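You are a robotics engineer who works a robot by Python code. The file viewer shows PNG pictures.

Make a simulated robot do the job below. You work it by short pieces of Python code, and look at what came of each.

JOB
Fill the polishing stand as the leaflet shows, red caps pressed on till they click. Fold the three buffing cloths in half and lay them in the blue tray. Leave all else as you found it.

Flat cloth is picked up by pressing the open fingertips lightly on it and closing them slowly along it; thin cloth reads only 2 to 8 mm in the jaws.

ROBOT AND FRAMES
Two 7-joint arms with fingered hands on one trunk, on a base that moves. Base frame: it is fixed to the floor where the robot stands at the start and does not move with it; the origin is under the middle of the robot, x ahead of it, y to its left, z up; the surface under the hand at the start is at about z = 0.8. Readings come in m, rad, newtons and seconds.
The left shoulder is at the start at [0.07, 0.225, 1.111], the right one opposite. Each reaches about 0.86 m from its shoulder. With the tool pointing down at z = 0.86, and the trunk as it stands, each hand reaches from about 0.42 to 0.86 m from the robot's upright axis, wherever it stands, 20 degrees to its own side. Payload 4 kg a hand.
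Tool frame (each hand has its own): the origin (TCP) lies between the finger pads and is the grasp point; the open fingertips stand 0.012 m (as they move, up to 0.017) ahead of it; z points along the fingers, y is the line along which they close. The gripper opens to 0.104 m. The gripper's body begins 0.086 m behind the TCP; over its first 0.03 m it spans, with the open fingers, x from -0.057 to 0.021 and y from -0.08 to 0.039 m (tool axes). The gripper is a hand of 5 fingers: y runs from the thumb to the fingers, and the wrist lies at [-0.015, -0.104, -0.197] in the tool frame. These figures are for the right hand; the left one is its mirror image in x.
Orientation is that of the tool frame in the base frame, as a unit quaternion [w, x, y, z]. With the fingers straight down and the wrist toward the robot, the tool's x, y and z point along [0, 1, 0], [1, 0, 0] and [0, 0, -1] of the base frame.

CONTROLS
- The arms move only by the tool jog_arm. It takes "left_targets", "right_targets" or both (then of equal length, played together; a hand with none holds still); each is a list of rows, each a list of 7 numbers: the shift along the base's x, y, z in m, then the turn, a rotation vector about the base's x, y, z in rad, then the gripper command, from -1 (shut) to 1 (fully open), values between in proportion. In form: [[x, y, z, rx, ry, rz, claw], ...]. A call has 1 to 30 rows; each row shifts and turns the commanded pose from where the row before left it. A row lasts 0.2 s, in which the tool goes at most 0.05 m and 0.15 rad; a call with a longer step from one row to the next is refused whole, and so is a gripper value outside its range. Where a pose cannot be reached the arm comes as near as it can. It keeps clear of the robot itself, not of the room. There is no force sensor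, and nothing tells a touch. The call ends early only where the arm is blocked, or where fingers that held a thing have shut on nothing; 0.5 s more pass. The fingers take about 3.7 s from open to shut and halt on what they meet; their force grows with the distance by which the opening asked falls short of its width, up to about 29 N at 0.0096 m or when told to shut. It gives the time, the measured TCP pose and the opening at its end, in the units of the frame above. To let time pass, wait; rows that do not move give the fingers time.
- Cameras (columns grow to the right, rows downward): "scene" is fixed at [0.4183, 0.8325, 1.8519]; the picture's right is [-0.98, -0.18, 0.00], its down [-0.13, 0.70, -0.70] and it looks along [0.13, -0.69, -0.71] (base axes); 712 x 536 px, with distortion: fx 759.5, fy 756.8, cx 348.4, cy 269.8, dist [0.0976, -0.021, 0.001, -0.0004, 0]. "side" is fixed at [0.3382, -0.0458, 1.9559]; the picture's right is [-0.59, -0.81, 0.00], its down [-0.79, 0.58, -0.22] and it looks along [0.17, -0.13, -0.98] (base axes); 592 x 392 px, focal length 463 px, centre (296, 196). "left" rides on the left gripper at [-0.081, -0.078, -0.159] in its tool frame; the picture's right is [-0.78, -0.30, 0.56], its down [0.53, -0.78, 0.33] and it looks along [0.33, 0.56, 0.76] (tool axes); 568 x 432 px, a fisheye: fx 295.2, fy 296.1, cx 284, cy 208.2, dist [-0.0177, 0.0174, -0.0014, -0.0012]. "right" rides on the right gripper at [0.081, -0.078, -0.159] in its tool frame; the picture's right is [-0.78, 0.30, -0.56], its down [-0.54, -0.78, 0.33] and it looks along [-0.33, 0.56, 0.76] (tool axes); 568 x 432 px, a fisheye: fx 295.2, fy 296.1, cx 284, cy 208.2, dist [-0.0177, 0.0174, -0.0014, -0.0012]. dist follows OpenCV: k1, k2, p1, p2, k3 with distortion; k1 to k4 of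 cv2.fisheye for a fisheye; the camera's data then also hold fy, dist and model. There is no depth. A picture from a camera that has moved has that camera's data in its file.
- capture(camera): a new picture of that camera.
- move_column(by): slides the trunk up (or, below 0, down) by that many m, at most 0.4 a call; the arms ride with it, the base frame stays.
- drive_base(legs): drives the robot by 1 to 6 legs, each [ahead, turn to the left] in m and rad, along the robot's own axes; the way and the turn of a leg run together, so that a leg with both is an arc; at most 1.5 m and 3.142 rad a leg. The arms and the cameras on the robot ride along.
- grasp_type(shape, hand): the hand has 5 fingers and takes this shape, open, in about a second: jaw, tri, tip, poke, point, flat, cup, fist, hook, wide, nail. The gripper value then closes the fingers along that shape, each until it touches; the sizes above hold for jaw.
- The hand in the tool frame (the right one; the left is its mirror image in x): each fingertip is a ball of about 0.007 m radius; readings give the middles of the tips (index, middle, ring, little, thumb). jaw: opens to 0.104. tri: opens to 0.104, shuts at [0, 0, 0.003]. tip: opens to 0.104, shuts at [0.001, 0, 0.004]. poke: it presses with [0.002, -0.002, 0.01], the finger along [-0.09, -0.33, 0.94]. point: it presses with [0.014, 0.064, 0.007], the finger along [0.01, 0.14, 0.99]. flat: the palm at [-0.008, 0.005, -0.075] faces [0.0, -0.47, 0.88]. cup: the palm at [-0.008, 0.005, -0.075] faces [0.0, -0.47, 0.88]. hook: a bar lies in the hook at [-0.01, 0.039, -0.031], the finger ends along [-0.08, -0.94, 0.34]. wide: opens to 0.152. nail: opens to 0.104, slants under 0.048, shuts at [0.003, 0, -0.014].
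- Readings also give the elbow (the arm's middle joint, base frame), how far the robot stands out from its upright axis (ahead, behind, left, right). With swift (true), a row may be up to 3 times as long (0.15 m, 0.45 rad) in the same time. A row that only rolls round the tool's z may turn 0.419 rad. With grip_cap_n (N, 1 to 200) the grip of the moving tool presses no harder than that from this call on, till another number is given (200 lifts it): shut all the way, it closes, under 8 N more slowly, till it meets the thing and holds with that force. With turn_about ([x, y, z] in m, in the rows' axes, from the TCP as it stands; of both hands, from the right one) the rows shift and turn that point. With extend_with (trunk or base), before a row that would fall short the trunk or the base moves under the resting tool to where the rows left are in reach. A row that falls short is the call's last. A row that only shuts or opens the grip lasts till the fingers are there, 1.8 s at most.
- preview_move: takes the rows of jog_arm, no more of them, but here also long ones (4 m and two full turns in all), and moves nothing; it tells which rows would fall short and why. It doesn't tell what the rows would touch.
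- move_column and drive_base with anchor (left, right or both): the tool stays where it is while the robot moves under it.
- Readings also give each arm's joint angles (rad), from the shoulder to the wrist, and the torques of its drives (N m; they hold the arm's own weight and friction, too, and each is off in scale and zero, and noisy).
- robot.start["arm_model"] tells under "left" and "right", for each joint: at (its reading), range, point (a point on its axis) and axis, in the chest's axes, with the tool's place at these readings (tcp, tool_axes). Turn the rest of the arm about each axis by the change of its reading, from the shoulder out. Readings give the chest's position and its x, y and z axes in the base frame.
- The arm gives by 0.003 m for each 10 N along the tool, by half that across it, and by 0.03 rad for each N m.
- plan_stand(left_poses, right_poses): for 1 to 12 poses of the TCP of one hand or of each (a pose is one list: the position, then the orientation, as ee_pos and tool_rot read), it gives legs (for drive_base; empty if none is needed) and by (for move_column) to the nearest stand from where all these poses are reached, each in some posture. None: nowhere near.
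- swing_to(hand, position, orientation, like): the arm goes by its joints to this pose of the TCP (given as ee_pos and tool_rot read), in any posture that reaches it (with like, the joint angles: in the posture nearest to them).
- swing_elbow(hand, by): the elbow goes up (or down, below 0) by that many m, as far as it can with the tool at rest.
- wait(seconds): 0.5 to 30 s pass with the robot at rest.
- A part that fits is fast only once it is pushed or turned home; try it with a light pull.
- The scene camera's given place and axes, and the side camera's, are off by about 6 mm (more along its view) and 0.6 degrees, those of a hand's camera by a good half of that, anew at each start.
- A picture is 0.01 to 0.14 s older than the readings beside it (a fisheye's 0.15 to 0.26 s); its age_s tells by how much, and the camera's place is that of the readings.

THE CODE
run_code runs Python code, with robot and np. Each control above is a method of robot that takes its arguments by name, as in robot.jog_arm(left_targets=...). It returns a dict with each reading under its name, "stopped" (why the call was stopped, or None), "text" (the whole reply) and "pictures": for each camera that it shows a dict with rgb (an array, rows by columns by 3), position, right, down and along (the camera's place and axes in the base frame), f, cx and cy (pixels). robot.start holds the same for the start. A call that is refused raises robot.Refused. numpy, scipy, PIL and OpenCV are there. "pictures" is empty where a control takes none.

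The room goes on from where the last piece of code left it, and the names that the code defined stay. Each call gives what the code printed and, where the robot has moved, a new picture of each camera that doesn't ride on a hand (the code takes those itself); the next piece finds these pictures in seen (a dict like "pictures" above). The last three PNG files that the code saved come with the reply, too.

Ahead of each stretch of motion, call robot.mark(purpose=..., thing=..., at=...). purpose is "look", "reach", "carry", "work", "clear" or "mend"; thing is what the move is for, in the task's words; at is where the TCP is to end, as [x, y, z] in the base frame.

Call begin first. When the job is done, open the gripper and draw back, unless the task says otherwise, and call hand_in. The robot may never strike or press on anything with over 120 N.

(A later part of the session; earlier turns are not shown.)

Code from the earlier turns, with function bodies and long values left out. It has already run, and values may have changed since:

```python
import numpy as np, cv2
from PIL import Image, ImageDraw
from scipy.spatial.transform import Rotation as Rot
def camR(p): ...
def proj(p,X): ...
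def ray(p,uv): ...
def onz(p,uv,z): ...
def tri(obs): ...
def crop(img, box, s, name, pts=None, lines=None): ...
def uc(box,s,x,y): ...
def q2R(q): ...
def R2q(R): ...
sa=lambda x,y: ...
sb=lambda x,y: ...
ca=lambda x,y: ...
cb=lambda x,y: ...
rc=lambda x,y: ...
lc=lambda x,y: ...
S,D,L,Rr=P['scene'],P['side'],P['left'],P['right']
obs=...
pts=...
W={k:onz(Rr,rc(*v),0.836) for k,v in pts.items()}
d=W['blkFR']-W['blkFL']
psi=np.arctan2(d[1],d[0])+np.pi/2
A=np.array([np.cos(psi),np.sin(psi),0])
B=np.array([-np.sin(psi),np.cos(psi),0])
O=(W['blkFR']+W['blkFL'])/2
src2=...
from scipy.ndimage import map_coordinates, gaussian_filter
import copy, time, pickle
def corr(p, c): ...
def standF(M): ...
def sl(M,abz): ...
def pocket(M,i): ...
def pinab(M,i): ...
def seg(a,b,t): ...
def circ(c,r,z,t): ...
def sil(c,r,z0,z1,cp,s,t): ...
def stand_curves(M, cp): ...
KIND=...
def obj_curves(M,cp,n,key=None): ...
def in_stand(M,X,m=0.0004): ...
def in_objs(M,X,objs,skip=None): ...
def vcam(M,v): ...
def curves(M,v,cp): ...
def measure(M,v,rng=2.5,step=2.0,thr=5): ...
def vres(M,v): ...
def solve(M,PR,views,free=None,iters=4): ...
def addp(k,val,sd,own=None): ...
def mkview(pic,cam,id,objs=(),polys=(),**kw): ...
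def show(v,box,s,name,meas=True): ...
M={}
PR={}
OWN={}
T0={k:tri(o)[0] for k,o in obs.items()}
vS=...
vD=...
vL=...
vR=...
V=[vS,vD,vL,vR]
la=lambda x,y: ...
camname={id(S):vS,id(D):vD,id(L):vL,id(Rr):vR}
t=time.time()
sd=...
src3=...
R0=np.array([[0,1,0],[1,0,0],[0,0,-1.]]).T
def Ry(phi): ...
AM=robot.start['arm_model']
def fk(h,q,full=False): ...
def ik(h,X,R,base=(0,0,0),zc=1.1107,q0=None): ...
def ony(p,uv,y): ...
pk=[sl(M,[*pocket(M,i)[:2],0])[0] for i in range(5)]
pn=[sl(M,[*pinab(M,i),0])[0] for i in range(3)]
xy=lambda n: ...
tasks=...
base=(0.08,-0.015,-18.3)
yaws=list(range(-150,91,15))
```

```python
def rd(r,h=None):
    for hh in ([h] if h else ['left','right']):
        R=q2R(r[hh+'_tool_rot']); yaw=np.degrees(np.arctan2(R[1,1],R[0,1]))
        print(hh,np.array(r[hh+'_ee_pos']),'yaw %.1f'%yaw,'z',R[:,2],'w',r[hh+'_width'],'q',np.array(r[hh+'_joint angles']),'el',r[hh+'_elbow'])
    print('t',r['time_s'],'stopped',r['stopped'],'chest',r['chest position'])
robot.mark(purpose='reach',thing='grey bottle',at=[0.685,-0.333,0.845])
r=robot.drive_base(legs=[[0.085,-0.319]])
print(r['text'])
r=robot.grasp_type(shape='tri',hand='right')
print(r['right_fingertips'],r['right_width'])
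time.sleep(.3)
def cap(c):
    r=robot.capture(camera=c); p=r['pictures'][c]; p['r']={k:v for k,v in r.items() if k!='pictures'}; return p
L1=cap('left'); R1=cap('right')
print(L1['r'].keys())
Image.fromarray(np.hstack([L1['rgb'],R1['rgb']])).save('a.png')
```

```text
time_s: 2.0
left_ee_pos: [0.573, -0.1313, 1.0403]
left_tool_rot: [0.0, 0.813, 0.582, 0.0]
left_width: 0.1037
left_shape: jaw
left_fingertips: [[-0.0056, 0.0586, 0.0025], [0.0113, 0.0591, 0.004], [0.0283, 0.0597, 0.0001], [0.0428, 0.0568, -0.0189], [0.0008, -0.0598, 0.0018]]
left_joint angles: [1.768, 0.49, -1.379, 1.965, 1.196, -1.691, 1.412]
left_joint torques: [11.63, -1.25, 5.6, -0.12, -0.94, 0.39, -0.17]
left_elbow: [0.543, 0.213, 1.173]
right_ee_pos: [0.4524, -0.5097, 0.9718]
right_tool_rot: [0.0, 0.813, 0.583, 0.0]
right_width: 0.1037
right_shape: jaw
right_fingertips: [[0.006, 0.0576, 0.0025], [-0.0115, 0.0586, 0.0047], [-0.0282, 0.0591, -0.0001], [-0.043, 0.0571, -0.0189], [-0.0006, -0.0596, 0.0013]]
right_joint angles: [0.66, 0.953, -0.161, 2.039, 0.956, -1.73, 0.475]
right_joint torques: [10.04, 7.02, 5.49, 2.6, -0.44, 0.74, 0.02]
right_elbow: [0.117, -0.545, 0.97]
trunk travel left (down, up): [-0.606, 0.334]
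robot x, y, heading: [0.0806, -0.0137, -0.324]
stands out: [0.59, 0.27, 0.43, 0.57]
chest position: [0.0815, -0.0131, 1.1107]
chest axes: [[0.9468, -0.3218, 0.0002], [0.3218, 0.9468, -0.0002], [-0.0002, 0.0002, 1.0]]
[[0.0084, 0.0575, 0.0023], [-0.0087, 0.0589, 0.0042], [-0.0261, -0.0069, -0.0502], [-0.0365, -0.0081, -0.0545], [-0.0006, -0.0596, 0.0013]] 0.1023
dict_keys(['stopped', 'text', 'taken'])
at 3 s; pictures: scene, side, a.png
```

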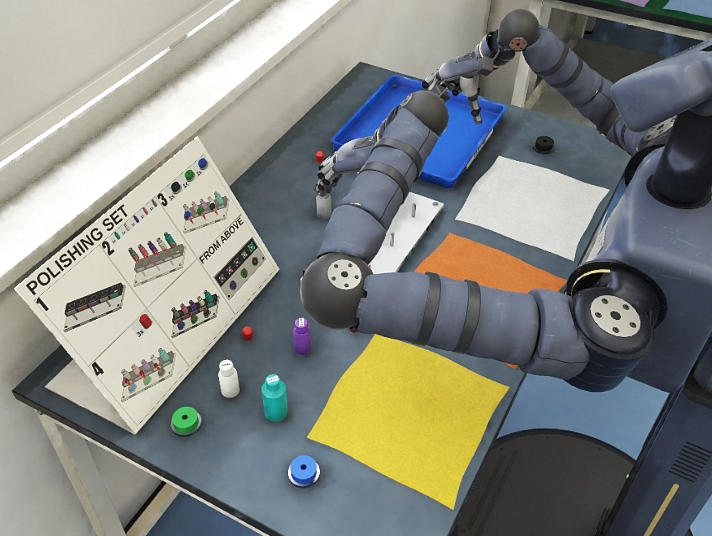

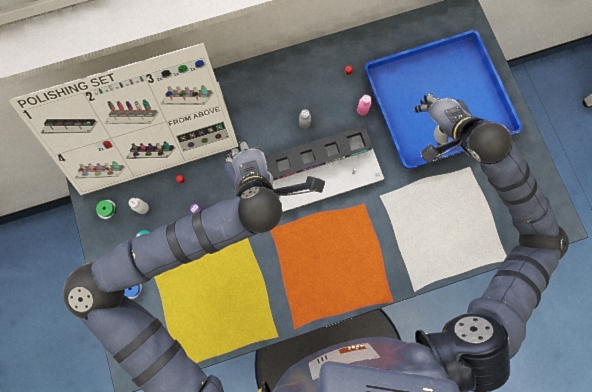

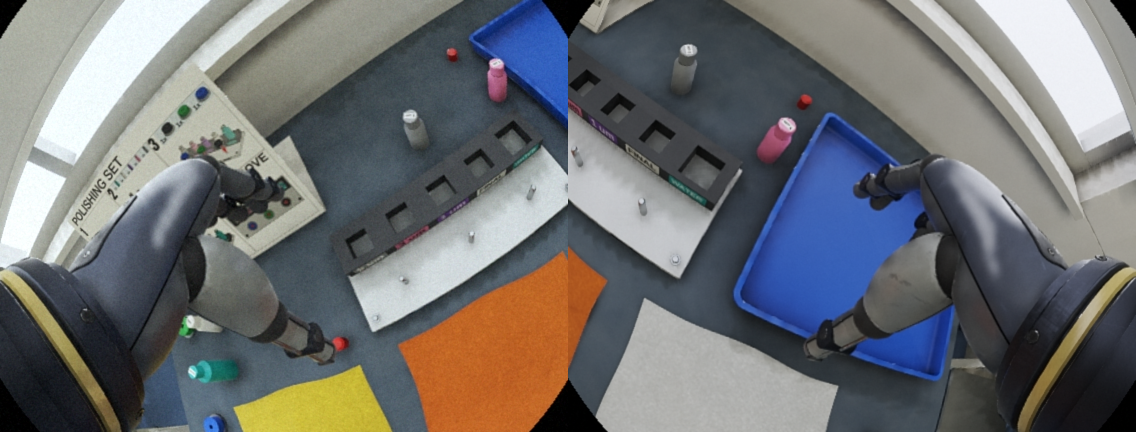

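```python
S1=seen['scene']; D1=seen['side']
print(robot.capture(camera='left')['text'])
src4=r'''
def vcam(M,v):
    p=corr(v['pic'],[M[f"{v['cam']}{i}"] for i in range(6)])
    if v['cam'] in('left','right'): p=corr(p,[M[f"{v['id']}_{i}"] for i in range(6)])
    if v.get('grp'):
        g=v['grp']; Rz=Rot.from_euler('z',M[g+'t']).as_matrix()
        p['position']=Rz@p['position']+[M[g+'x'],M[g+'y'],0]
        for k in('right','down','along'): p[k]=Rz@p[k]
    return p
GAM=2.2
def lin(v):
    from scipy.ndimage import spline_filter
    img=(v['pic']['rgb'].astype(float)/255)**GAM
    v['sm']=np.stack([spline_filter(gaussian_filter(img[...,c],.5)) for c in range(3)],-1); v['gam']=GAM
def measure(M,v,rng=2.5,step=2.0,thr=4):
    if v.get('gam')!=GAM: lin(v)
    p=vcam(M,v); cp=p['position']; C=curves(M,v,cp); H,Wd=v['pic']['rgb'].shape[:2]
    out={}; ss=np.arange(-rng-1,rng+1.01,.25)
    for n,(f,(t0,t1)) in C.items():
        if any(n.startswith(s) for s in v.get('skip',[])+SKIP): continue
        tt=np.linspace(t0,t1,30); u=proj(p,f(tt)); Ln=np.linalg.norm(np.diff(u,axis=0),axis=1).sum()
        if not np.isfinite(Ln) or Ln<2 or Ln>3000: continue
        N=int(np.clip(Ln/step,2,40)); t=t0+(t1-t0)*(np.arange(N)+.5)/N
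        X=f(t); u=proj(p,X); tg=proj(p,f(t+1e-4))-u; tg/=np.linalg.norm(tg,axis=1)[:,None]+1e-12; nr=np.stack([-tg[:,1],tg[:,0]],1)
        ok=(u[:,0]>6)&(u[:,0]<Wd-7)&(u[:,1]>6)&(u[:,1]<H-7)
        if v['cam'] in('left','right'): ok&=np.hypot(u[:,0]-284,u[:,1]-208)<295
        if not ok.any(): continue
        d=cp-X; d/=np.linalg.norm(d,axis=1)[:,None]; Y=X[:,None]+d[:,None]*np.arange(.001,.12,.001)[None,:,None]
        ok&=~in_stand(M,Y).any(1); ok&=~in_objs(M,Y,v['objs']+v.get('occ',[]),n.split('.')[0]).any(1)
        if v.get('mask') is not None:
            ui=np.clip(np.round(u).astype(int),0,[Wd-1,H-1]); ok&=~v['mask'][ui[:,1],ui[:,0]]
        if not ok.any(): continue
        t,u,tg,nr=t[ok],u[ok],tg[ok],nr[ok]
        Q=u[:,None,None]+nr[:,None,None]*ss[None,:,None,None]+tg[:,None,None]*np.array([-1,0,1.])[None,None,:,None]
        pr=np.stack([map_coordinates(v['sm'][...,c],[Q[...,1],Q[...,0]],order=3,prefilter=False,mode='nearest').mean(2) for c in range(3)],-1)
        g=np.linalg.norm(pr[:,4:]-pr[:,:-4],axis=2); s2=ss[2:-2]
        ps=np.clip(pr,1e-5,None)**(1/GAM)*255; gs=np.linalg.norm(ps[:,4:]-ps[:,:-4],axis=2)/np.sqrt(3)
        T=[];Qs=[];Ns=[];G=[]
        for j in range(len(t)):
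            gj=g[j]; pk_=np.where((gj[1:-1]>gj[:-2])&(gj[1:-1]>=gj[2:])&(gs[j,1:-1]>thr))[0]+1
            if not len(pk_): continue
            i=pk_[np.argmax(gs[j,pk_]*np.exp(-.5*(s2[pk_]/rng)**2))]
            o=s2[i]+.25*.5*(gj[i-1]-gj[i+1])/(gj[i-1]-2*gj[i]+gj[i+1])
            T.append(t[j]);Qs.append(u[j]+o*nr[j]);Ns.append(nr[j]);G.append(gs[j,i])
        if T: out[n]=(np.array(T),np.array(Qs),np.array(Ns),np.clip(np.array(G)/15,.3,1))
    v['meas']=out
SKIP=['pin','bFb','bLb','bRb']
def pm(keys,sd=None): print(' '.join(f'{k}={M[k]:.4f}'+(f'({sd[k]*1e3:.1f})' if sd and k in sd else '') for k in keys))
def rms(v):
    r=vres(M,v); return len(r),round(float(np.median(abs(r))*0.5),3)
'''
open('lib4.py','w').write(src4); exec(src4)
addp('b0x',0,.003);addp('b0y',0,.003);addp('b0t',0,.004); vL['grp']='b0'; vR['grp']='b0'
HL=[(0,260),(190,150),(270,165),(295,190),(280,215),(245,225),(255,260),(340,345),(330,370),(200,340),(150,432),(0,432)]
HR=[(568-x,y) for x,y in HL]
vL1=mkview(L1,'left','L1',['grey','pink','cap3','teal'],polys=[HL])
vR1=mkview(R1,'right','R1',['grey','pink','cap3'],polys=[HR])
vD1=mkview(D1,'side','D1',['grey','pink','cap3','black','green','white','cap1'],polys=[[(220,140),(262,140),(275,180),(330,172),(330,200),(280,240),(220,240)]])
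V=[vS,vD,vL,vR,vL1,vR1,vD1]
SH=['ox','oy','psi','zt','hp','hb','hl','bd','pf','pl','pa','pb0','pb4','pitch','hw','hw4','pfl','sbr','sbcr','sbH','tbr','tbcr','tbH','wr','wH','whr','cr','cH']
for GAM in (1.0,2.2):
    for rng in ((3,2,1.5) if GAM==1 else (1.5,1.5)):
        for v in V: measure(M,v,rng)
        sd=solve(M,PR,V,iters=3)
    print(GAM,[rms(v) for v in V]); pm(SH,sd); pm(['b0x','b0y','b0t']+[f'{c}{i}' for c in('left','right') for i in range(6)],sd); pm([n+a for n in KIND for a in 'xy'])
show(vR1,(0,30,280,300),4,'a.png'); show(vL1,(320,30,568,340),4,'b.png')
```

```text
taken
1.0 [(568, 0.103), (498, 0.148), (399, 0.119), (523, 0.079), (497, 0.128), (348, 0.084), (315, 0.125)]
ox=0.5713(2.0) oy=-0.2712(1.9) psi=-0.3190(2.3) zt=0.8015(2.7) hp=0.0105(0.3) hb=0.0246(0.2) hl=0.1648(0.7) bd=0.0632(0.3) pf=-0.0814(0.3) pl=0.1693(0.7) pa=0.0292(0.1) pb0=0.0000(0.1) pb4=0.0001(0.1) pitch=0.0647(0.3) hw=0.0158(0.1) hw4=0.0198(0.1) pfl=0.0037(0.3) sbr=0.0150(0.1) sbcr=0.0106(0.1) sbH=0.0701(0.4) tbr=0.0184(0.2) tbcr=0.0103(0.1) tbH=0.0886(0.5) wr=0.0201(0.1) wH=0.0189(0.5) whr=0.0040(0.2) cr=0.0088(0.1) cH=0.0163(0.3)
b0x=0.0000(1.0) b0y=-0.0006(1.2) b0t=-0.0001(1.4) left0=-0.0013(1.9) left1=0.0002(1.8) left2=0.0038(2.2) left3=0.0012(2.0) left4=-0.0023(1.7) left5=-0.0042(2.0) right0=-0.0018(1.9) right1=0.0001(1.9) right2=-0.0000(2.4) right3=-0.0050(1.9) right4=0.0029(1.7) right5=-0.0009(2.0)
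greyx=0.6848 greyy=-0.3343 pinkx=0.6305 pinky=-0.4777 purplex=0.6475 purpley=0.0215 whitex=0.7458 whitey=0.1315 tealx=0.6603 tealy=0.1590 bluex=0.5904 bluey=0.2585 greenx=0.7959 greeny=0.2063 blackx=0.2385 blacky=-0.6570 cap1x=0.7498 cap1y=0.0130 cap2x=0.5666 cap2y=-0.0402 cap3x=0.7338 cap3y=-0.5184
2.2 [(566, 0.105), (490, 0.143), (385, 0.134), (525, 0.082), (496, 0.123), (347, 0.091), (313, 0.131)]
ox=0.5715(2.0) oy=-0.2713(1.9) psi=-0.3187(2.3) zt=0.8005(2.7) hp=0.0119(0.4) hb=0.0249(0.2) hl=0.1649(0.7) bd=0.0633(0.3) pf=-0.0806(0.3) pl=0.1688(0.7) pa=0.0296(0.1) pb0=0.0001(0.1) pb4=0.0000(0.1) pitch=0.0647(0.3) hw=0.0160(0.1) hw4=0.0200(0.1) pfl=0.0023(0.3) sbr=0.0148(0.1) sbcr=0.0102(0.1) sbH=0.0717(0.4) tbr=0.0187(0.2) tbcr=0.0100(0.1) tbH=0.0899(0.6) wr=0.0200(0.1) wH=0.0201(0.5) whr=0.0043(0.2) cr=0.0083(0.1) cH=0.0176(0.3)
b0x=0.0003(1.0) b0y=-0.0005(1.2) b0t=-0.0005(1.4) left0=-0.0012(1.9) left1=-0.0002(1.8) left2=0.0038(2.2) left3=0.0015(2.0) left4=-0.0032(1.8) left5=-0.0043(2.0) right0=-0.0018(1.9) right1=-0.0003(1.9) right2=-0.0000(2.4) right3=-0.0046(1.9) right4=0.0034(1.7) right5=-0.0010(2.0)
greyx=0.6852 greyy=-0.3344 pinkx=0.6305 pinky=-0.4777 purplex=0.6480 purpley=0.0212 whitex=0.7464 whitey=0.1312 tealx=0.6609 tealy=0.1584 bluex=0.5910 bluey=0.2581 greenx=0.7965 greeny=0.2058 blackx=0.2391 blacky=-0.6573 cap1x=0.7501 cap1y=0.0127 cap2x=0.5670 cap2y=-0.0406 cap3x=0.7346 cap3y=-0.5182
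at 3 s; pictures: a.png, b.png
```

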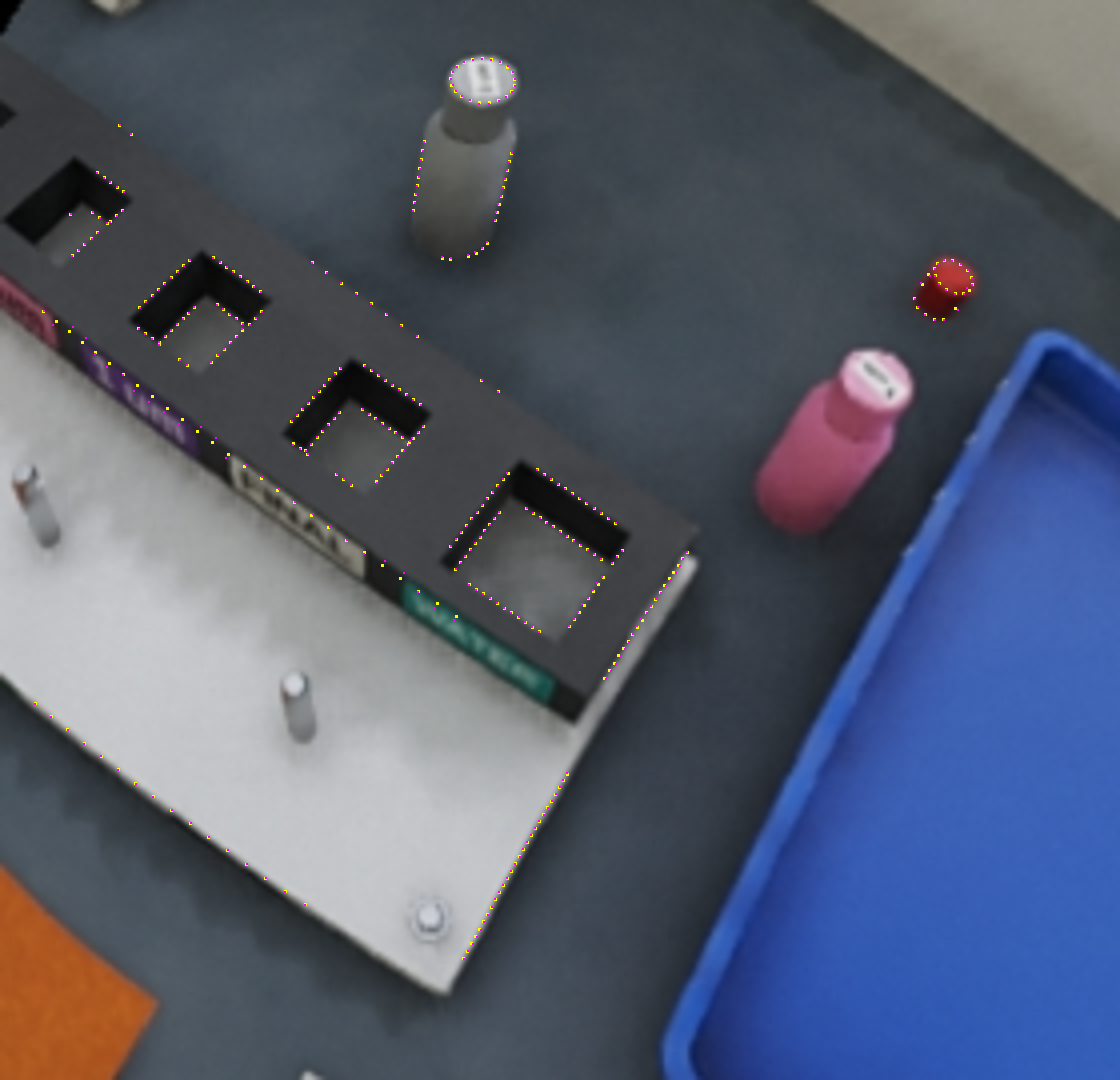

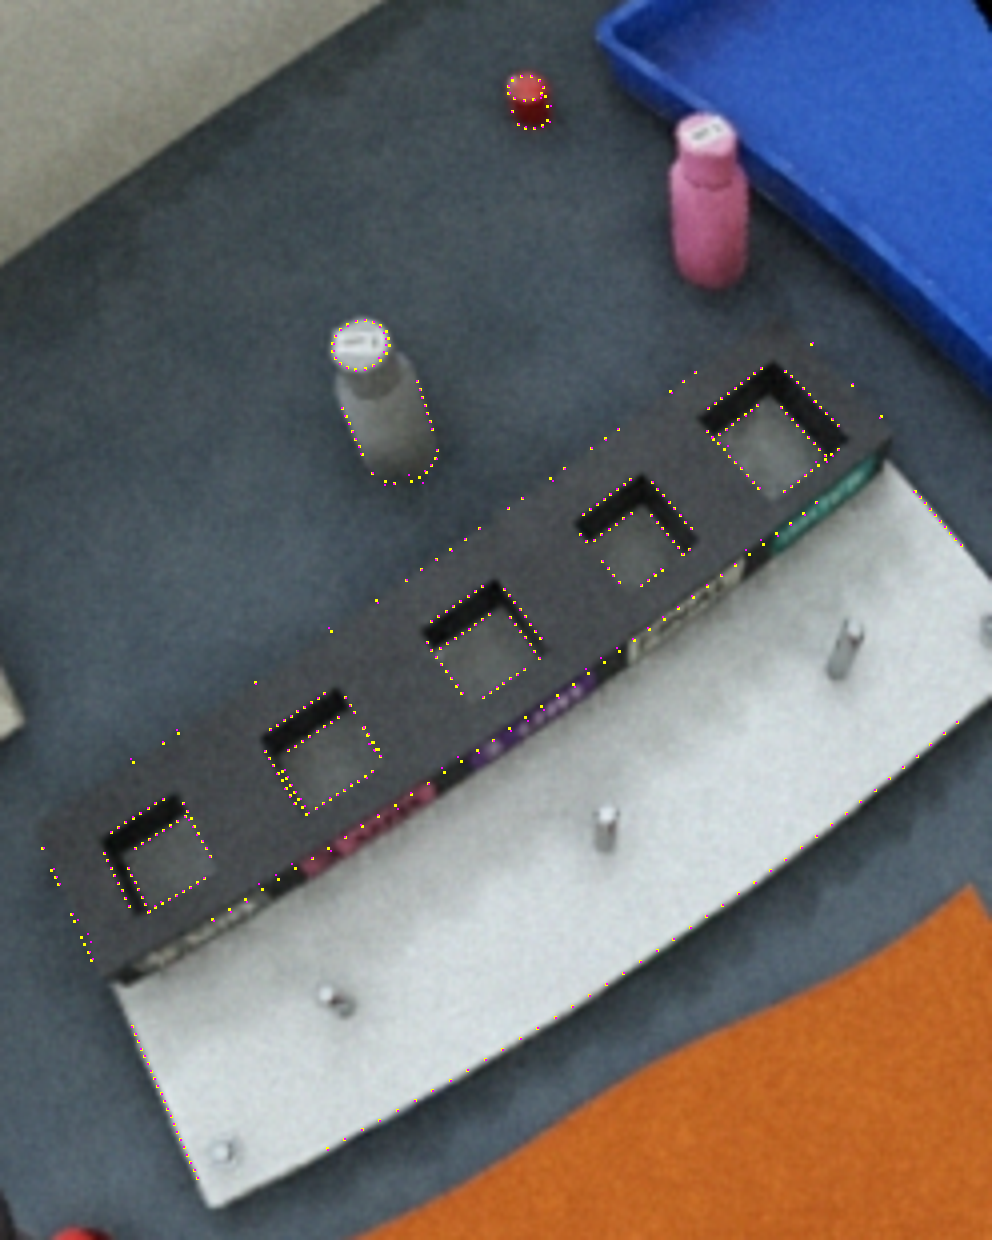

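```python
SKIP=['pin0','pin1','pin2','bFb','bLb','bRb']
M['pinkx'],M['pinky']=0.6255,-0.4815
for i in range(3):
    for ax,val in zip('XYZ',pn[i]+[0,0,.84]): addp(f'Pp{i}'+ax,val,.02,f'Pp{i}')
def addpts(v,box,s,d):
    for k,(x,y) in d.items(): v.setdefault('pts',{})[k]=uc(box,s,x,y)
addpts(vR,(0,50),4,{'Pp0':(357,388),'Pp1':(578,681),'Pp2':(849,977)})
addpts(vR1,(0,30),4,{'Pp1':(26,474),'Pp2':(294,684)})
addpts(vL1,(320,30),4,{'Pp0':(327,995),'Pp1':(607,815),'Pp2':(853,629)})
addpts(vL,(230,0),4,{'Pp0':(1050,652),'Pp1':(1309,568)})
PR['b0x']=(0,.0005);PR['b0y']=(0,.0005);PR['b0t']=(0,.0007)
for rng in (3,2,1.5):
    for v in V: measure(M,v,rng)
    sd=solve(M,PR,V,iters=3)
pm(SH,sd); pm([n+a for n in KIND for a in 'xy'])
O,A,B=standF(M)
for i in range(3):
    X=np.array([M[f'Pp{i}'+a] for a in 'XYZ']); print(X,(X-O)@A,(X-O)@B,X[2]-M['zt']-M['hp'])
src5=r'''
from scipy.interpolate import CubicSpline, PchipInterpolator
from scipy.spatial.transform import Slerp
CMD={}   # commanded pose and grip of each hand
def setcmd(r,h,g=None):
    CMD[h]=dict(p=np.array(r[h+'_ee_pos'],float),R=q2R(r[h+'_tool_rot']),g=CMD.get(h,{}).get('g',1.0) if g is None else g)
def path(h,wps,n=None,v=0.04,w=0.12,ease=True):
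    # wps: list of (pos,R or None,grip or None); smooth path through them
    c=CMD[h]; Ps=[c['p']]; Rs=[c['R']]; Gs=[c['g']]
    for p,R,g in wps:
        Ps.append(np.array(p,float)); Rs.append(Rs[-1] if R is None else R); Gs.append(Gs[-1] if g is None else g)
    Ps=np.array(Ps); ang=np.array([Rot.from_matrix(Rs[i+1]@Rs[i].T).magnitude() for i in range(len(Rs)-1)])
    d=np.maximum(np.maximum(np.linalg.norm(np.diff(Ps,axis=0),axis=1)/v,ang/w),1e-3); s=np.r_[0,np.cumsum(d)]
    f=PchipInterpolator(s,Ps); sl_=Slerp(s,Rot.from_matrix(Rs))
    N=n or max(1,int(np.ceil(s[-1]*(1.15 if ease else 1))))
    while True:
        u=np.linspace(0,1,N+1)
        if ease and N>2: u=u-0.55*np.sin(2*np.pi*u)/(2*np.pi)*min(1,4/N+.1)
        t=np.clip(u*s[-1],0,s[-1]); X=f(t); Q=sl_(t); G=np.interp(t,s,Gs)
        rows=np.c_[np.diff(X,axis=0),(Q[1:]*Q[:-1].inv()).as_rotvec(),G[1:]]
        if np.linalg.norm(rows[:,:3],axis=1).max()<.0495 and np.linalg.norm(rows[:,3:6],axis=1).max()<.148: break
        N+=1
    return rows
LAST={}
def jog(rows,**kw):
    # rows: dict hand -> array
    N=max(len(x) for x in rows.values()); a={}
    for h,x in rows.items():
        x=np.array(x,float)
        if len(x)<N: x=np.r_[x,np.tile(np.r_[np.zeros(6),x[-1,6]],(N-len(x),1))]
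        a[h]=x
    for i in range(0,N,30):
        r=robot.jog_arm(**{h+'_targets':x[i:i+30].tolist() for h,x in a.items()},**kw)
        for h,x in a.items():
            c=CMD[h]
            for row in x[i:i+30]:
                c['p']=c['p']+row[:3]; c['R']=Rot.from_rotvec(row[3:6]).as_matrix()@c['R']; c['g']=float(row[6])
        if r['stopped']: print('STOPPED',r['stopped']); break
    LAST.update(r); return r
def go(left=None,right=None,v=0.04,n=None,w=.12,ease=True,**kw):
    W_={h:x for h,x in(('left',left),('right',right)) if x is not None}
    N=n or max(len(path(h,x,v=v,w=w,ease=ease)) for h,x in W_.items())
    rows={h:path(h,x,n=N,v=v,w=w,ease=ease) for h,x in W_.items()}
    return jog(rows,**kw)
def prev(left=None,right=None,v=0.04):
    W_={h:x for h,x in(('left',left),('right',right)) if x is not None}
    N=max(len(path(h,x,v=v)) for h,x in W_.items())
    r=robot.preview_move(**{h+'_targets':path(h,x,n=N,v=v).tolist() for h,x in W_.items()}); print(r['text'])
def gw(w): return float(np.clip(2*w/0.104-1,-1,1))
def st(h=None,r=None):
    r=r or LAST
    for hh in ([h] if h else ['left','right']):
        R=q2R(r[hh+'_tool_rot']); p=np.array(r[hh+'_ee_pos'])
        print(hh,p,'err mm',np.round((p-CMD[hh]['p'])*1e3,1),'yaw %.1f'%np.degrees(np.arctan2(R[1,1],R[0,1])),'roterr',np.round(Rot.from_matrix(R@CMD[hh]['R'].T).as_rotvec(),3),'w',r[hh+'_width'],'q',np.round(r[hh+'_joint angles'],2),'el',r[hh+'_elbow'])
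    print('t',r['time_s'],'stopped',r['stopped'],'chest z',r['chest position'][2])
def cap(c):
    r=robot.capture(camera=c); p=r['pictures'][c]
    if c in('left','right'): p['tips']=np.array(LAST[c+'_fingertips']); p['tcp']=np.array(LAST[c+'_ee_pos']); p['R']=q2R(LAST[c+'_tool_rot'])
    return p
'''
open('lib5.py','w').write(src5); exec(src5)
LAST.update(r); setcmd(r,'left',1.); setcmd(r,'right',1.)
for h in CMD:
    R=CMD[h]['R']; CMD[h]['R']=Ry(np.degrees(np.arctan2(R[1,1],R[0,1])))
st()
xy=lambda n,z=0:np.array([M[n+'x'],M[n+'y'],z])
prev(right=[(xy('grey',.93),Ry(-5),gw(.06))],left=[(xy('teal',.98),Ry(-40),None)])
```

```text
ox=0.5713(1.8) oy=-0.2711(1.7) psi=-0.3187(2.2) zt=0.7999(2.6) hp=0.0118(0.4) hb=0.0249(0.2) hl=0.1651(0.6) bd=0.0635(0.3) pf=-0.0805(0.3) pl=0.1690(0.6) pa=0.0298(0.1) pb0=0.0001(0.1) pb4=0.0000(0.1) pitch=0.0648(0.2) hw=0.0160(0.1) hw4=0.0200(0.1) pfl=0.0023(0.3) sbr=0.0148(0.1) sbcr=0.0103(0.1) sbH=0.0717(0.4) tbr=0.0187(0.2) tbcr=0.0100(0.1) tbH=0.0901(0.5) wr=0.0200(0.1) wH=0.0202(0.5) whr=0.0043(0.2) cr=0.0083(0.1) cH=0.0176(0.3)
greyx=0.6852 greyy=-0.3343 pinkx=0.6251 pinky=-0.4815 purplex=0.6480 purpley=0.0217 whitex=0.7464 whitey=0.1318 tealx=0.6608 tealy=0.1591 bluex=0.5909 bluey=0.2588 greenx=0.7966 greeny=0.2066 blackx=0.2388 blacky=-0.6573 cap1x=0.7502 cap1y=0.0132 cap2x=0.5668 cap2y=-0.0402 cap3x=0.7347 cap3y=-0.5182
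[ 0.5626 -0.1633  0.845 ] -0.04201028078370006 0.09961713120267089 0.03328781972002371
[ 0.5316 -0.2582  0.8454] -0.041771109768833636 -0.0002417867561331114 0.03364841532329533
[ 0.5003 -0.3526  0.8462] -0.041839397433003855 -0.09966188716757149 0.03444187493285878
left [ 0.5732 -0.1318  1.0402] err mm [0. 0. 0.] yaw -18.8 roterr [0. 0. 0.] w 0.1037 q [ 1.77  0.49 -1.38  1.96  1.2  -1.69  1.41] el [0.543, 0.213, 1.173]
right [ 0.4524 -0.5102  0.9715] err mm [0. 0. 0.] yaw -18.8 roterr [0. 0. 0.] w 0.1023 q [ 0.66  0.95 -0.16  2.04  0.96 -1.73  0.48] el [0.117, -0.545, 0.97]
t 2.9 stopped None chest z 1.1107
every row is in reach
left fingertips at the last pose, as now bent (base frame): [[0.701, 0.118, 0.977], [0.713, 0.13, 0.976], [0.725, 0.142, 0.98], [0.732, 0.156, 0.999], [0.616, 0.197, 0.978]]
right fingertips at the last pose, as now bent (base frame): [[0.744, -0.331, 0.927], [0.743, -0.348, 0.926], [0.675, -0.359, 0.98], [0.673, -0.37, 0.985], [0.627, -0.329, 0.929]]
at 3 s; pictures: scene, side
```

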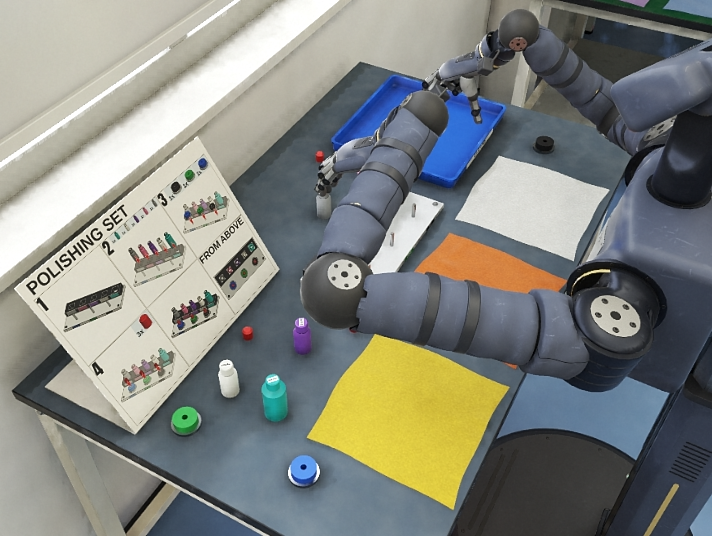

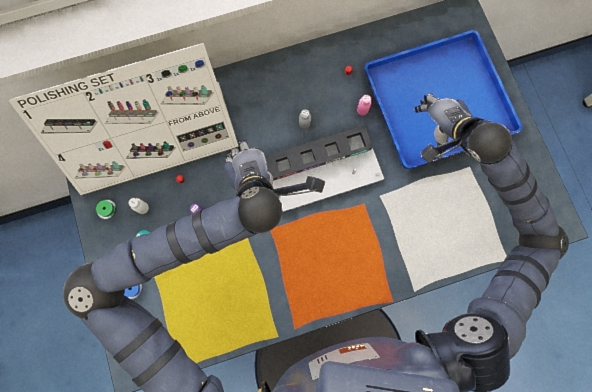

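```python
M['pina']=-0.0419;M['pinb0']=0;M['pinp']=0.0997;M['pinh']=0.034
for k in('pina','pinb0','pinp','pinh'): PR[k]=(M[k],.0005)
robot.mark(purpose='reach',thing='grey bottle',at=xy('grey',.843).tolist())
r=robot.grasp_type(shape='tri',hand='left'); LAST.update(r)
r=go(right=[(xy('grey',.95)+[-.04,-.03,0],Ry(-7),gw(.065)),(xy('grey',.895),Ry(-5),gw(.056))],left=[(xy('teal',.95),Ry(-45),gw(.064))])
st(); time.sleep(.3)
L2=cap('left'); R2=cap('right'); print(L2['tips'],R2['tips'])
Image.fromarray(np.hstack([L2['rgb'],R2['rgb']])).resize((1704,648),Image.BICUBIC).save('a.png')
```

```text
left [0.6608 0.1605 0.95  ] err mm [-0.   1.4  0. ] yaw -45.0 roterr [-0.003  0.003  0.   ] w 0.0651 q [ 1.46  1.45 -1.34  1.98  1.56 -1.04  0.09] el [0.382, 0.466, 1.11]
right [ 0.6851 -0.3335  0.895 ] err mm [-0.1  0.8  0. ] yaw -4.9 roterr [0.002 0.004 0.001] w 0.0508 q [ 1.02  0.31 -0.7   1.41  0.6  -1.47  0.39] el [0.312, -0.422, 0.959]
t 6.3 stopped None chest z 1.1116
[[-0.0093  0.0389  0.0036]
 [ 0.0085  0.0394  0.0036]
 [ 0.025  -0.007  -0.0556]
 [ 0.0363 -0.0083 -0.0622]
 [-0.0004 -0.0388  0.0027]] [[ 0.0086  0.032   0.0042]
 [-0.0087  0.032   0.0035]
 [-0.0248 -0.0073 -0.057 ]
 [-0.0358 -0.0075 -0.0612]
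 [ 0.0011 -0.0325  0.0027]]
at 6 s; pictures: scene, side, a.png
```

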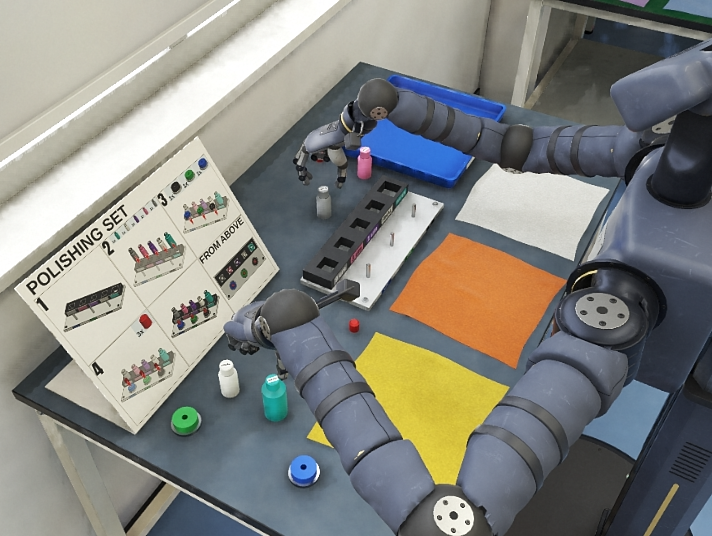

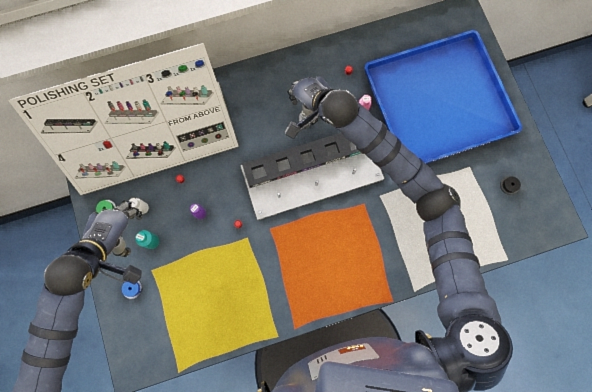

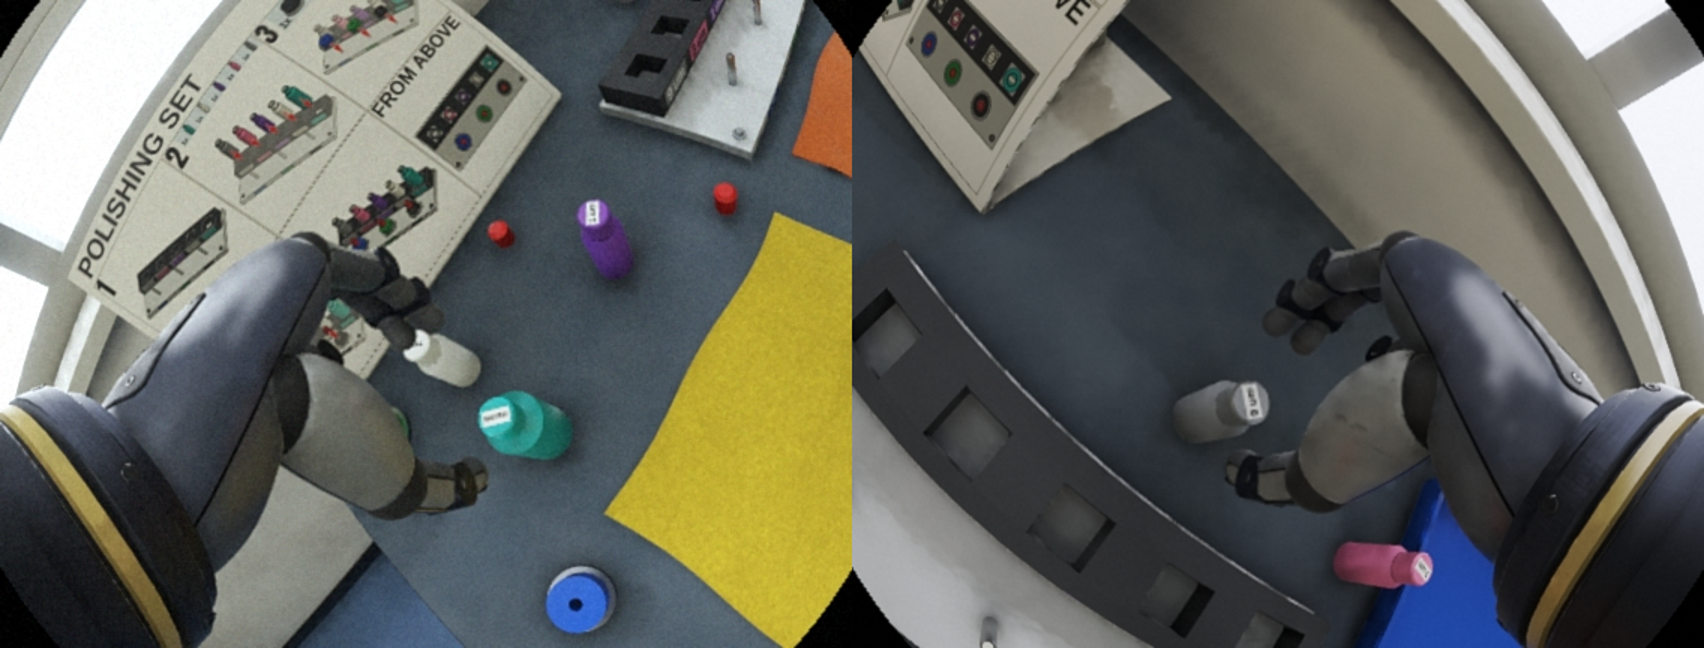

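```python
src6=r'''
def handmask(p,h):
    m=np.zeros(p['rgb'].shape[:2],np.uint8)
    F=(lambda x,y:(int(x),int(y))) if h=='left' else (lambda x,y:(int(568-x),int(y)))
    cv2.fillPoly(m,[np.array([F(*q) for q in [(0,255),(50,250),(120,190),(200,150),(225,158),(225,225),(235,240),(285,295),(275,350),(235,345),(190,310),(150,390),(135,432),(0,432)]],np.int32)],1)
    t=proj(p,p['tcp']+p['tips']@p['R'].T); I=lambda q:(int(round(q[0])),int(round(q[1])))
    for i in (0,1):
        kn=proj(p,p['tcp']+(p['tips'][i]+[0,.014,-.018])@p['R'].T)[0]
        cv2.line(m,I(t[i]),I(kn),1,27); cv2.line(m,I(kn),F(250,180),1,30); cv2.line(m,F(250,180),F(215,175),1,40)
    kn=proj(p,p['tcp']+(p['tips'][4]+[0,-.008,-.02])@p['R'].T)[0]
    cv2.line(m,I(t[4]),I(kn),1,28); cv2.line(m,I(kn),F(265,320),1,40)
    return m>0
def hview(p,h,id,objs,**kw):
    v=mkview(p,h,id,objs,**kw); v['mask']|=handmask(p,h); return v
def refit(new,rngs=(3,2,1.5),allv=None):
    for rng in rngs:
        for v in new: measure(M,v,rng)
        sd=solve(M,PR,allv or V,iters=2)
    return sd
def showm(v,box,s,name):
    q=dict(v); q['pic']=dict(v['pic']); im=v['pic']['rgb'].copy(); im[v['mask']]=(im[v['mask']]*[.6,1,.6]).astype(np.uint8); q['pic']['rgb']=im; show(q,box,s,name)
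'''
open('lib6.py','w').write(src6); exec(src6)
vL2=hview(L2,'left','L2',['teal','purple','cap1','cap2','blue','white']); vR2=hview(R2,'right','R2',['grey','pink'])
S2=seen['scene'];D2=seen['side']
vS2=mkview(S2,'scene','S2',['grey','pink','cap2','black'],polys=[[(280,270),(365,270),(365,310),(330,340),(280,340)],[(290,120),(380,120),(350,190),(290,190)]])
V+=[vL2,vR2,vS2]
t=time.time(); sd=refit([vL2,vR2,vS2]); print(time.time()-t)
pm(SH,sd); pm([f'{c}{i}' for c in('left','right') for i in range(6)],sd); pm([n+a for n in KIND for a in 'xy']); print([rms(v) for v in V])
for v in (vL,vR,vL1,vR1,vL2,vR2): pm([f"{v['id']}_{i}" for i in range(6)])
for p in (L2,R2): print(p['R'].T@(p['position']-p['tcp']))
showm(vL2,(220,0,568,432),3,'a.png'); showm(vR2,(0,130,420,432),3.5,'b.png')
```

```text
6.30634880065918
ox=0.5725(1.2) oy=-0.2709(1.2) psi=-0.3184(1.7) zt=0.7982(2.2) hp=0.0121(0.3) hb=0.0250(0.2) hl=0.1654(0.3) bd=0.0635(0.2) pf=-0.0809(0.2) pl=0.1695(0.3) pa=0.0297(0.1) pb0=0.0001(0.1) pb4=-0.0000(0.1) pitch=0.0649(0.1) hw=0.0160(0.0) hw4=0.0200(0.1) pfl=0.0024(0.2) sbr=0.0149(0.1) sbcr=0.0101(0.1) sbH=0.0722(0.3) tbr=0.0189(0.1) tbcr=0.0102(0.1) tbH=0.0906(0.4) wr=0.0200(0.1) wH=0.0210(0.4) whr=0.0045(0.1) cr=0.0084(0.1) cH=0.0176(0.2)
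left0=-0.0019(1.5) left1=-0.0004(1.3) left2=0.0049(1.8) left3=0.0008(1.4) left4=-0.0020(1.4) left5=-0.0047(1.6) right0=-0.0018(1.5) right1=-0.0007(1.3) right2=0.0010(1.9) right3=-0.0058(1.5) right4=0.0024(1.3) right5=-0.0018(1.5)
greyx=0.6866 greyy=-0.3343 pinkx=0.6263 pinky=-0.4818 purplex=0.6489 purpley=0.0225 whitex=0.7475 whitey=0.1333 tealx=0.6619 tealy=0.1603 bluex=0.5914 bluey=0.2608 greenx=0.7977 greeny=0.2085 blackx=0.2393 blacky=-0.6577 cap1x=0.7517 cap1y=0.0140 cap2x=0.5682 cap2y=-0.0391 cap3x=0.7363 cap3y=-0.5187
[(598, 0.101), (510, 0.145), (389, 0.127), (532, 0.093), (546, 0.133), (405, 0.089), (338, 0.119), (432, 0.152), (537, 0.091), (325, 0.087)]
L0_0=0.0002 L0_1=0.0000 L0_2=0.0002 L0_3=0.0001 L0_4=-0.0002 L0_5=0.0002
R0_0=0.0000 R0_1=-0.0002 R0_2=0.0000 R0_3=-0.0008 R0_4=0.0006 R0_5=0.0002
L1_0=-0.0001 L1_1=0.0002 L1_2=0.0000 L1_3=-0.0004 L1_4=-0.0006 L1_5=0.0002
R1_0=-0.0000 R1_1=0.0000 R1_2=0.0001 R1_3=0.0003 R1_4=0.0001 R1_5=0.0003
L2_0=-0.0002 L2_1=-0.0002 L2_2=-0.0001 L2_3=0.0004 L2_4=0.0005 L2_5=-0.0010
R2_0=-0.0000 R2_1=0.0001 R2_2=-0.0001 R2_3=-0.0003 R2_4=-0.0003 R2_5=-0.0008
[-0.0818 -0.0787 -0.1586]
[ 0.0815 -0.0782 -0.1591]
at 6 s; pictures: a.png, b.png
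```

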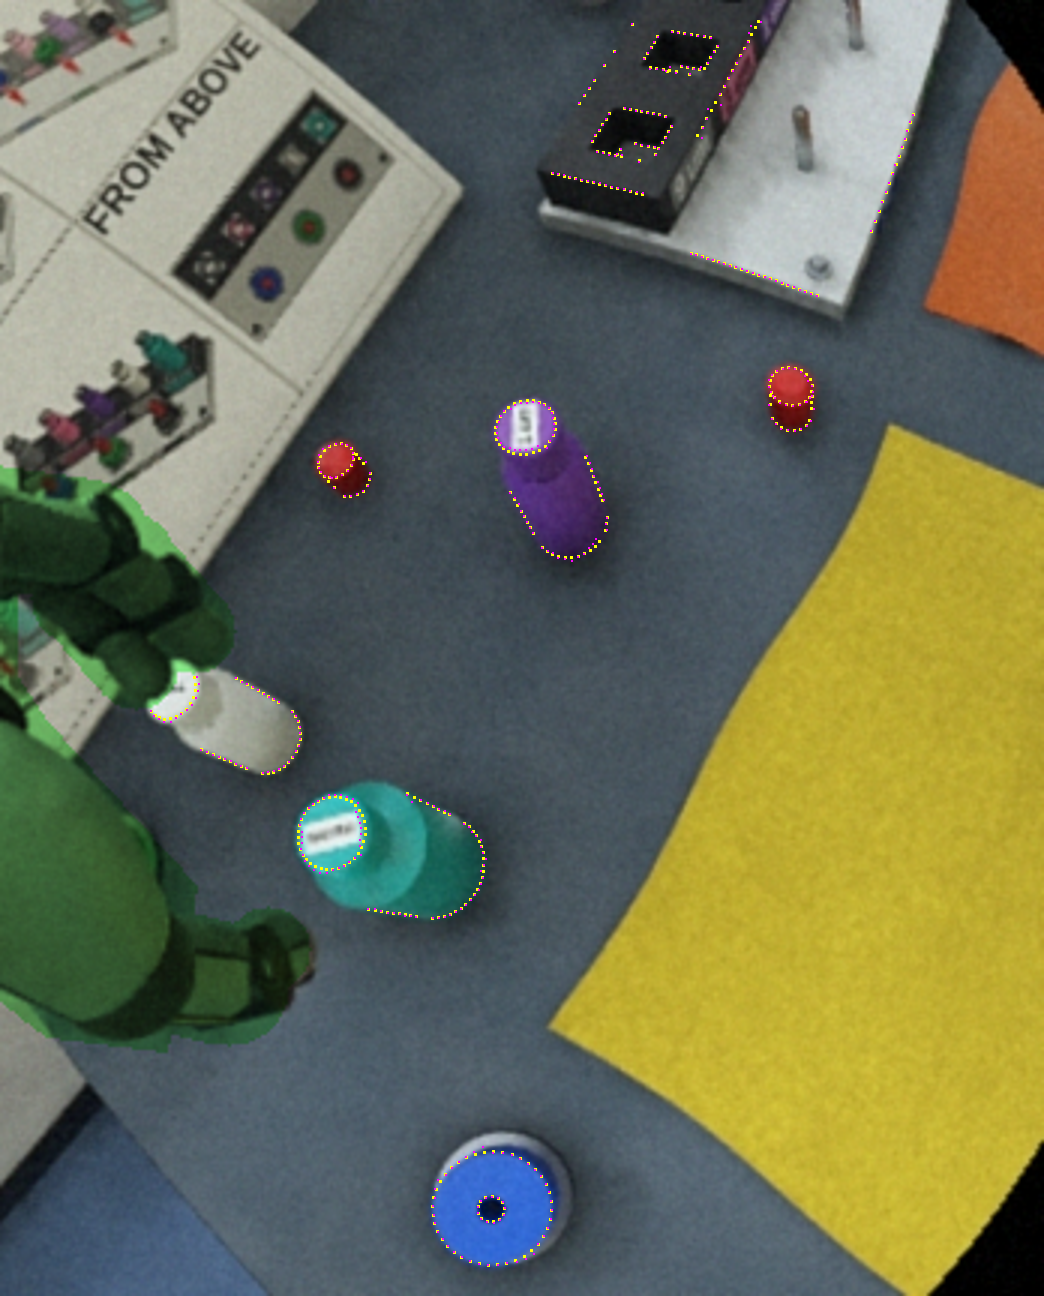

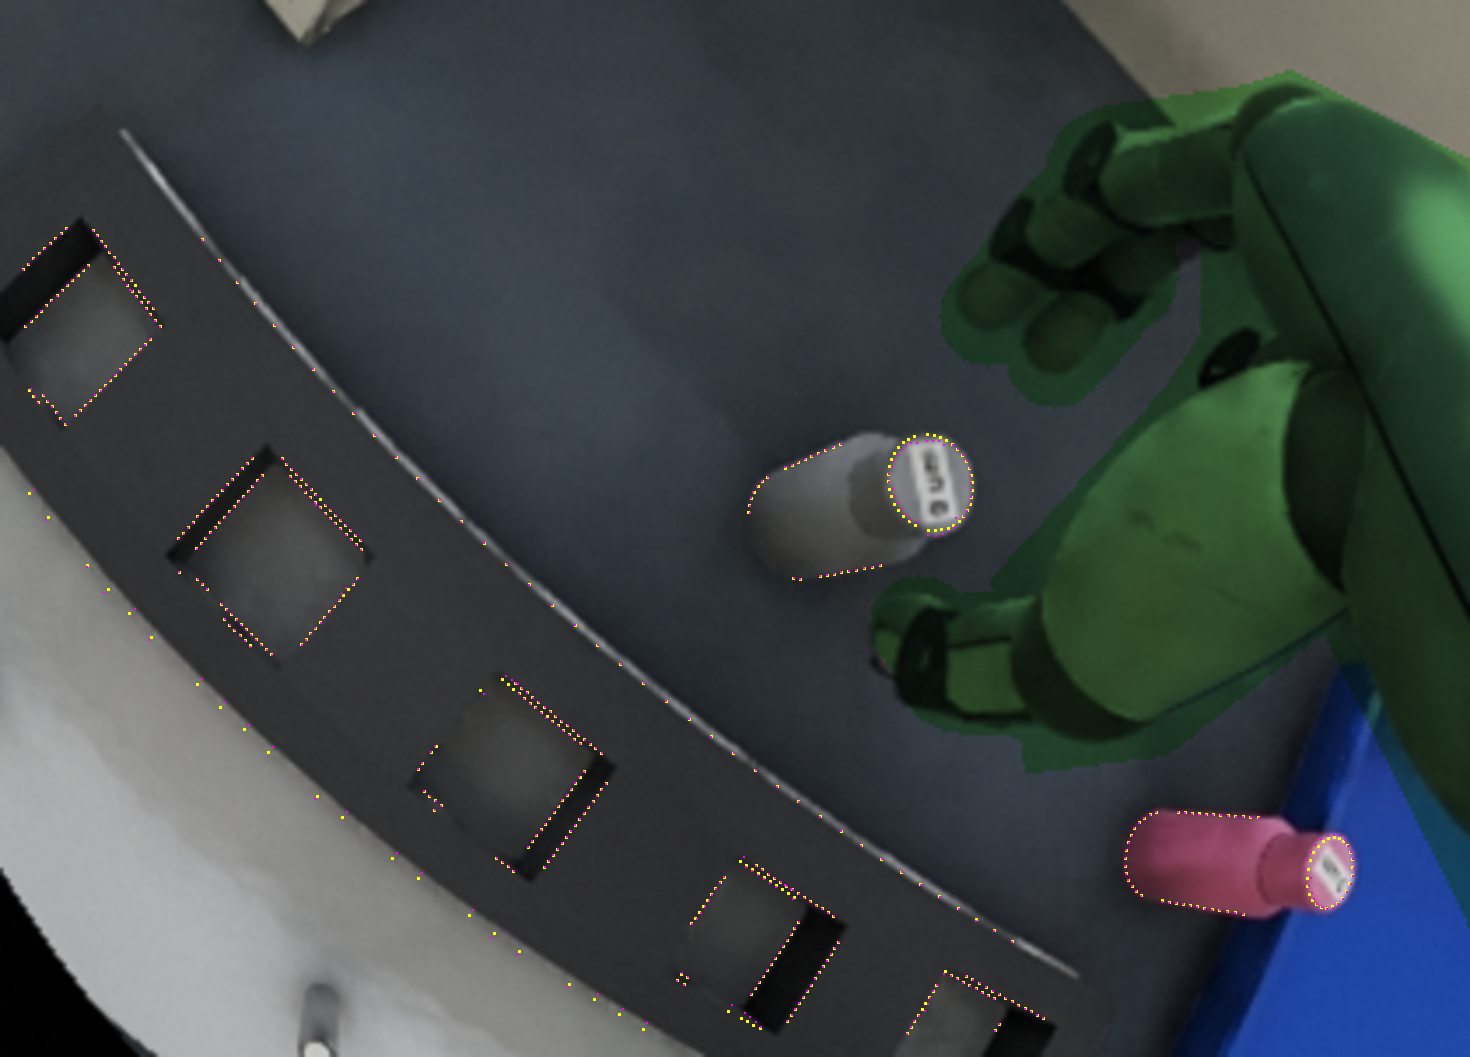

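```python
def ball(p,X,r):
    d=X-p['position']; d/=np.linalg.norm(d); e1=np.cross(d,[0,0,1.]); e1/=np.linalg.norm(e1); e2=np.cross(d,e1)
    t=np.linspace(0,2*np.pi,40); return proj(p,X+r*(np.cos(t)[:,None]*e1+np.sin(t)[:,None]*e2))
def tipsview(v,box,s,gam=.6):
    p=vcam(M,v); pic=v['pic']; X=pic['tcp']+pic['tips']@pic['R'].T
    im=((pic['rgb']/255.)**gam*255).astype(np.uint8)
    return crop(im,box,s,None,pts=proj(p,X[[0,1,4]]),lines=[ball(p,X[i],.007) for i in (0,1,4)])
a=tipsview(vL2,(240,180,340,350),7); b=tipsview(vR2,(230,180,330,350),7)
Image.fromarray(np.hstack([np.array(a),np.array(b)])).save('a.png')
```

```text
at 6 s; pictures: a.png
```

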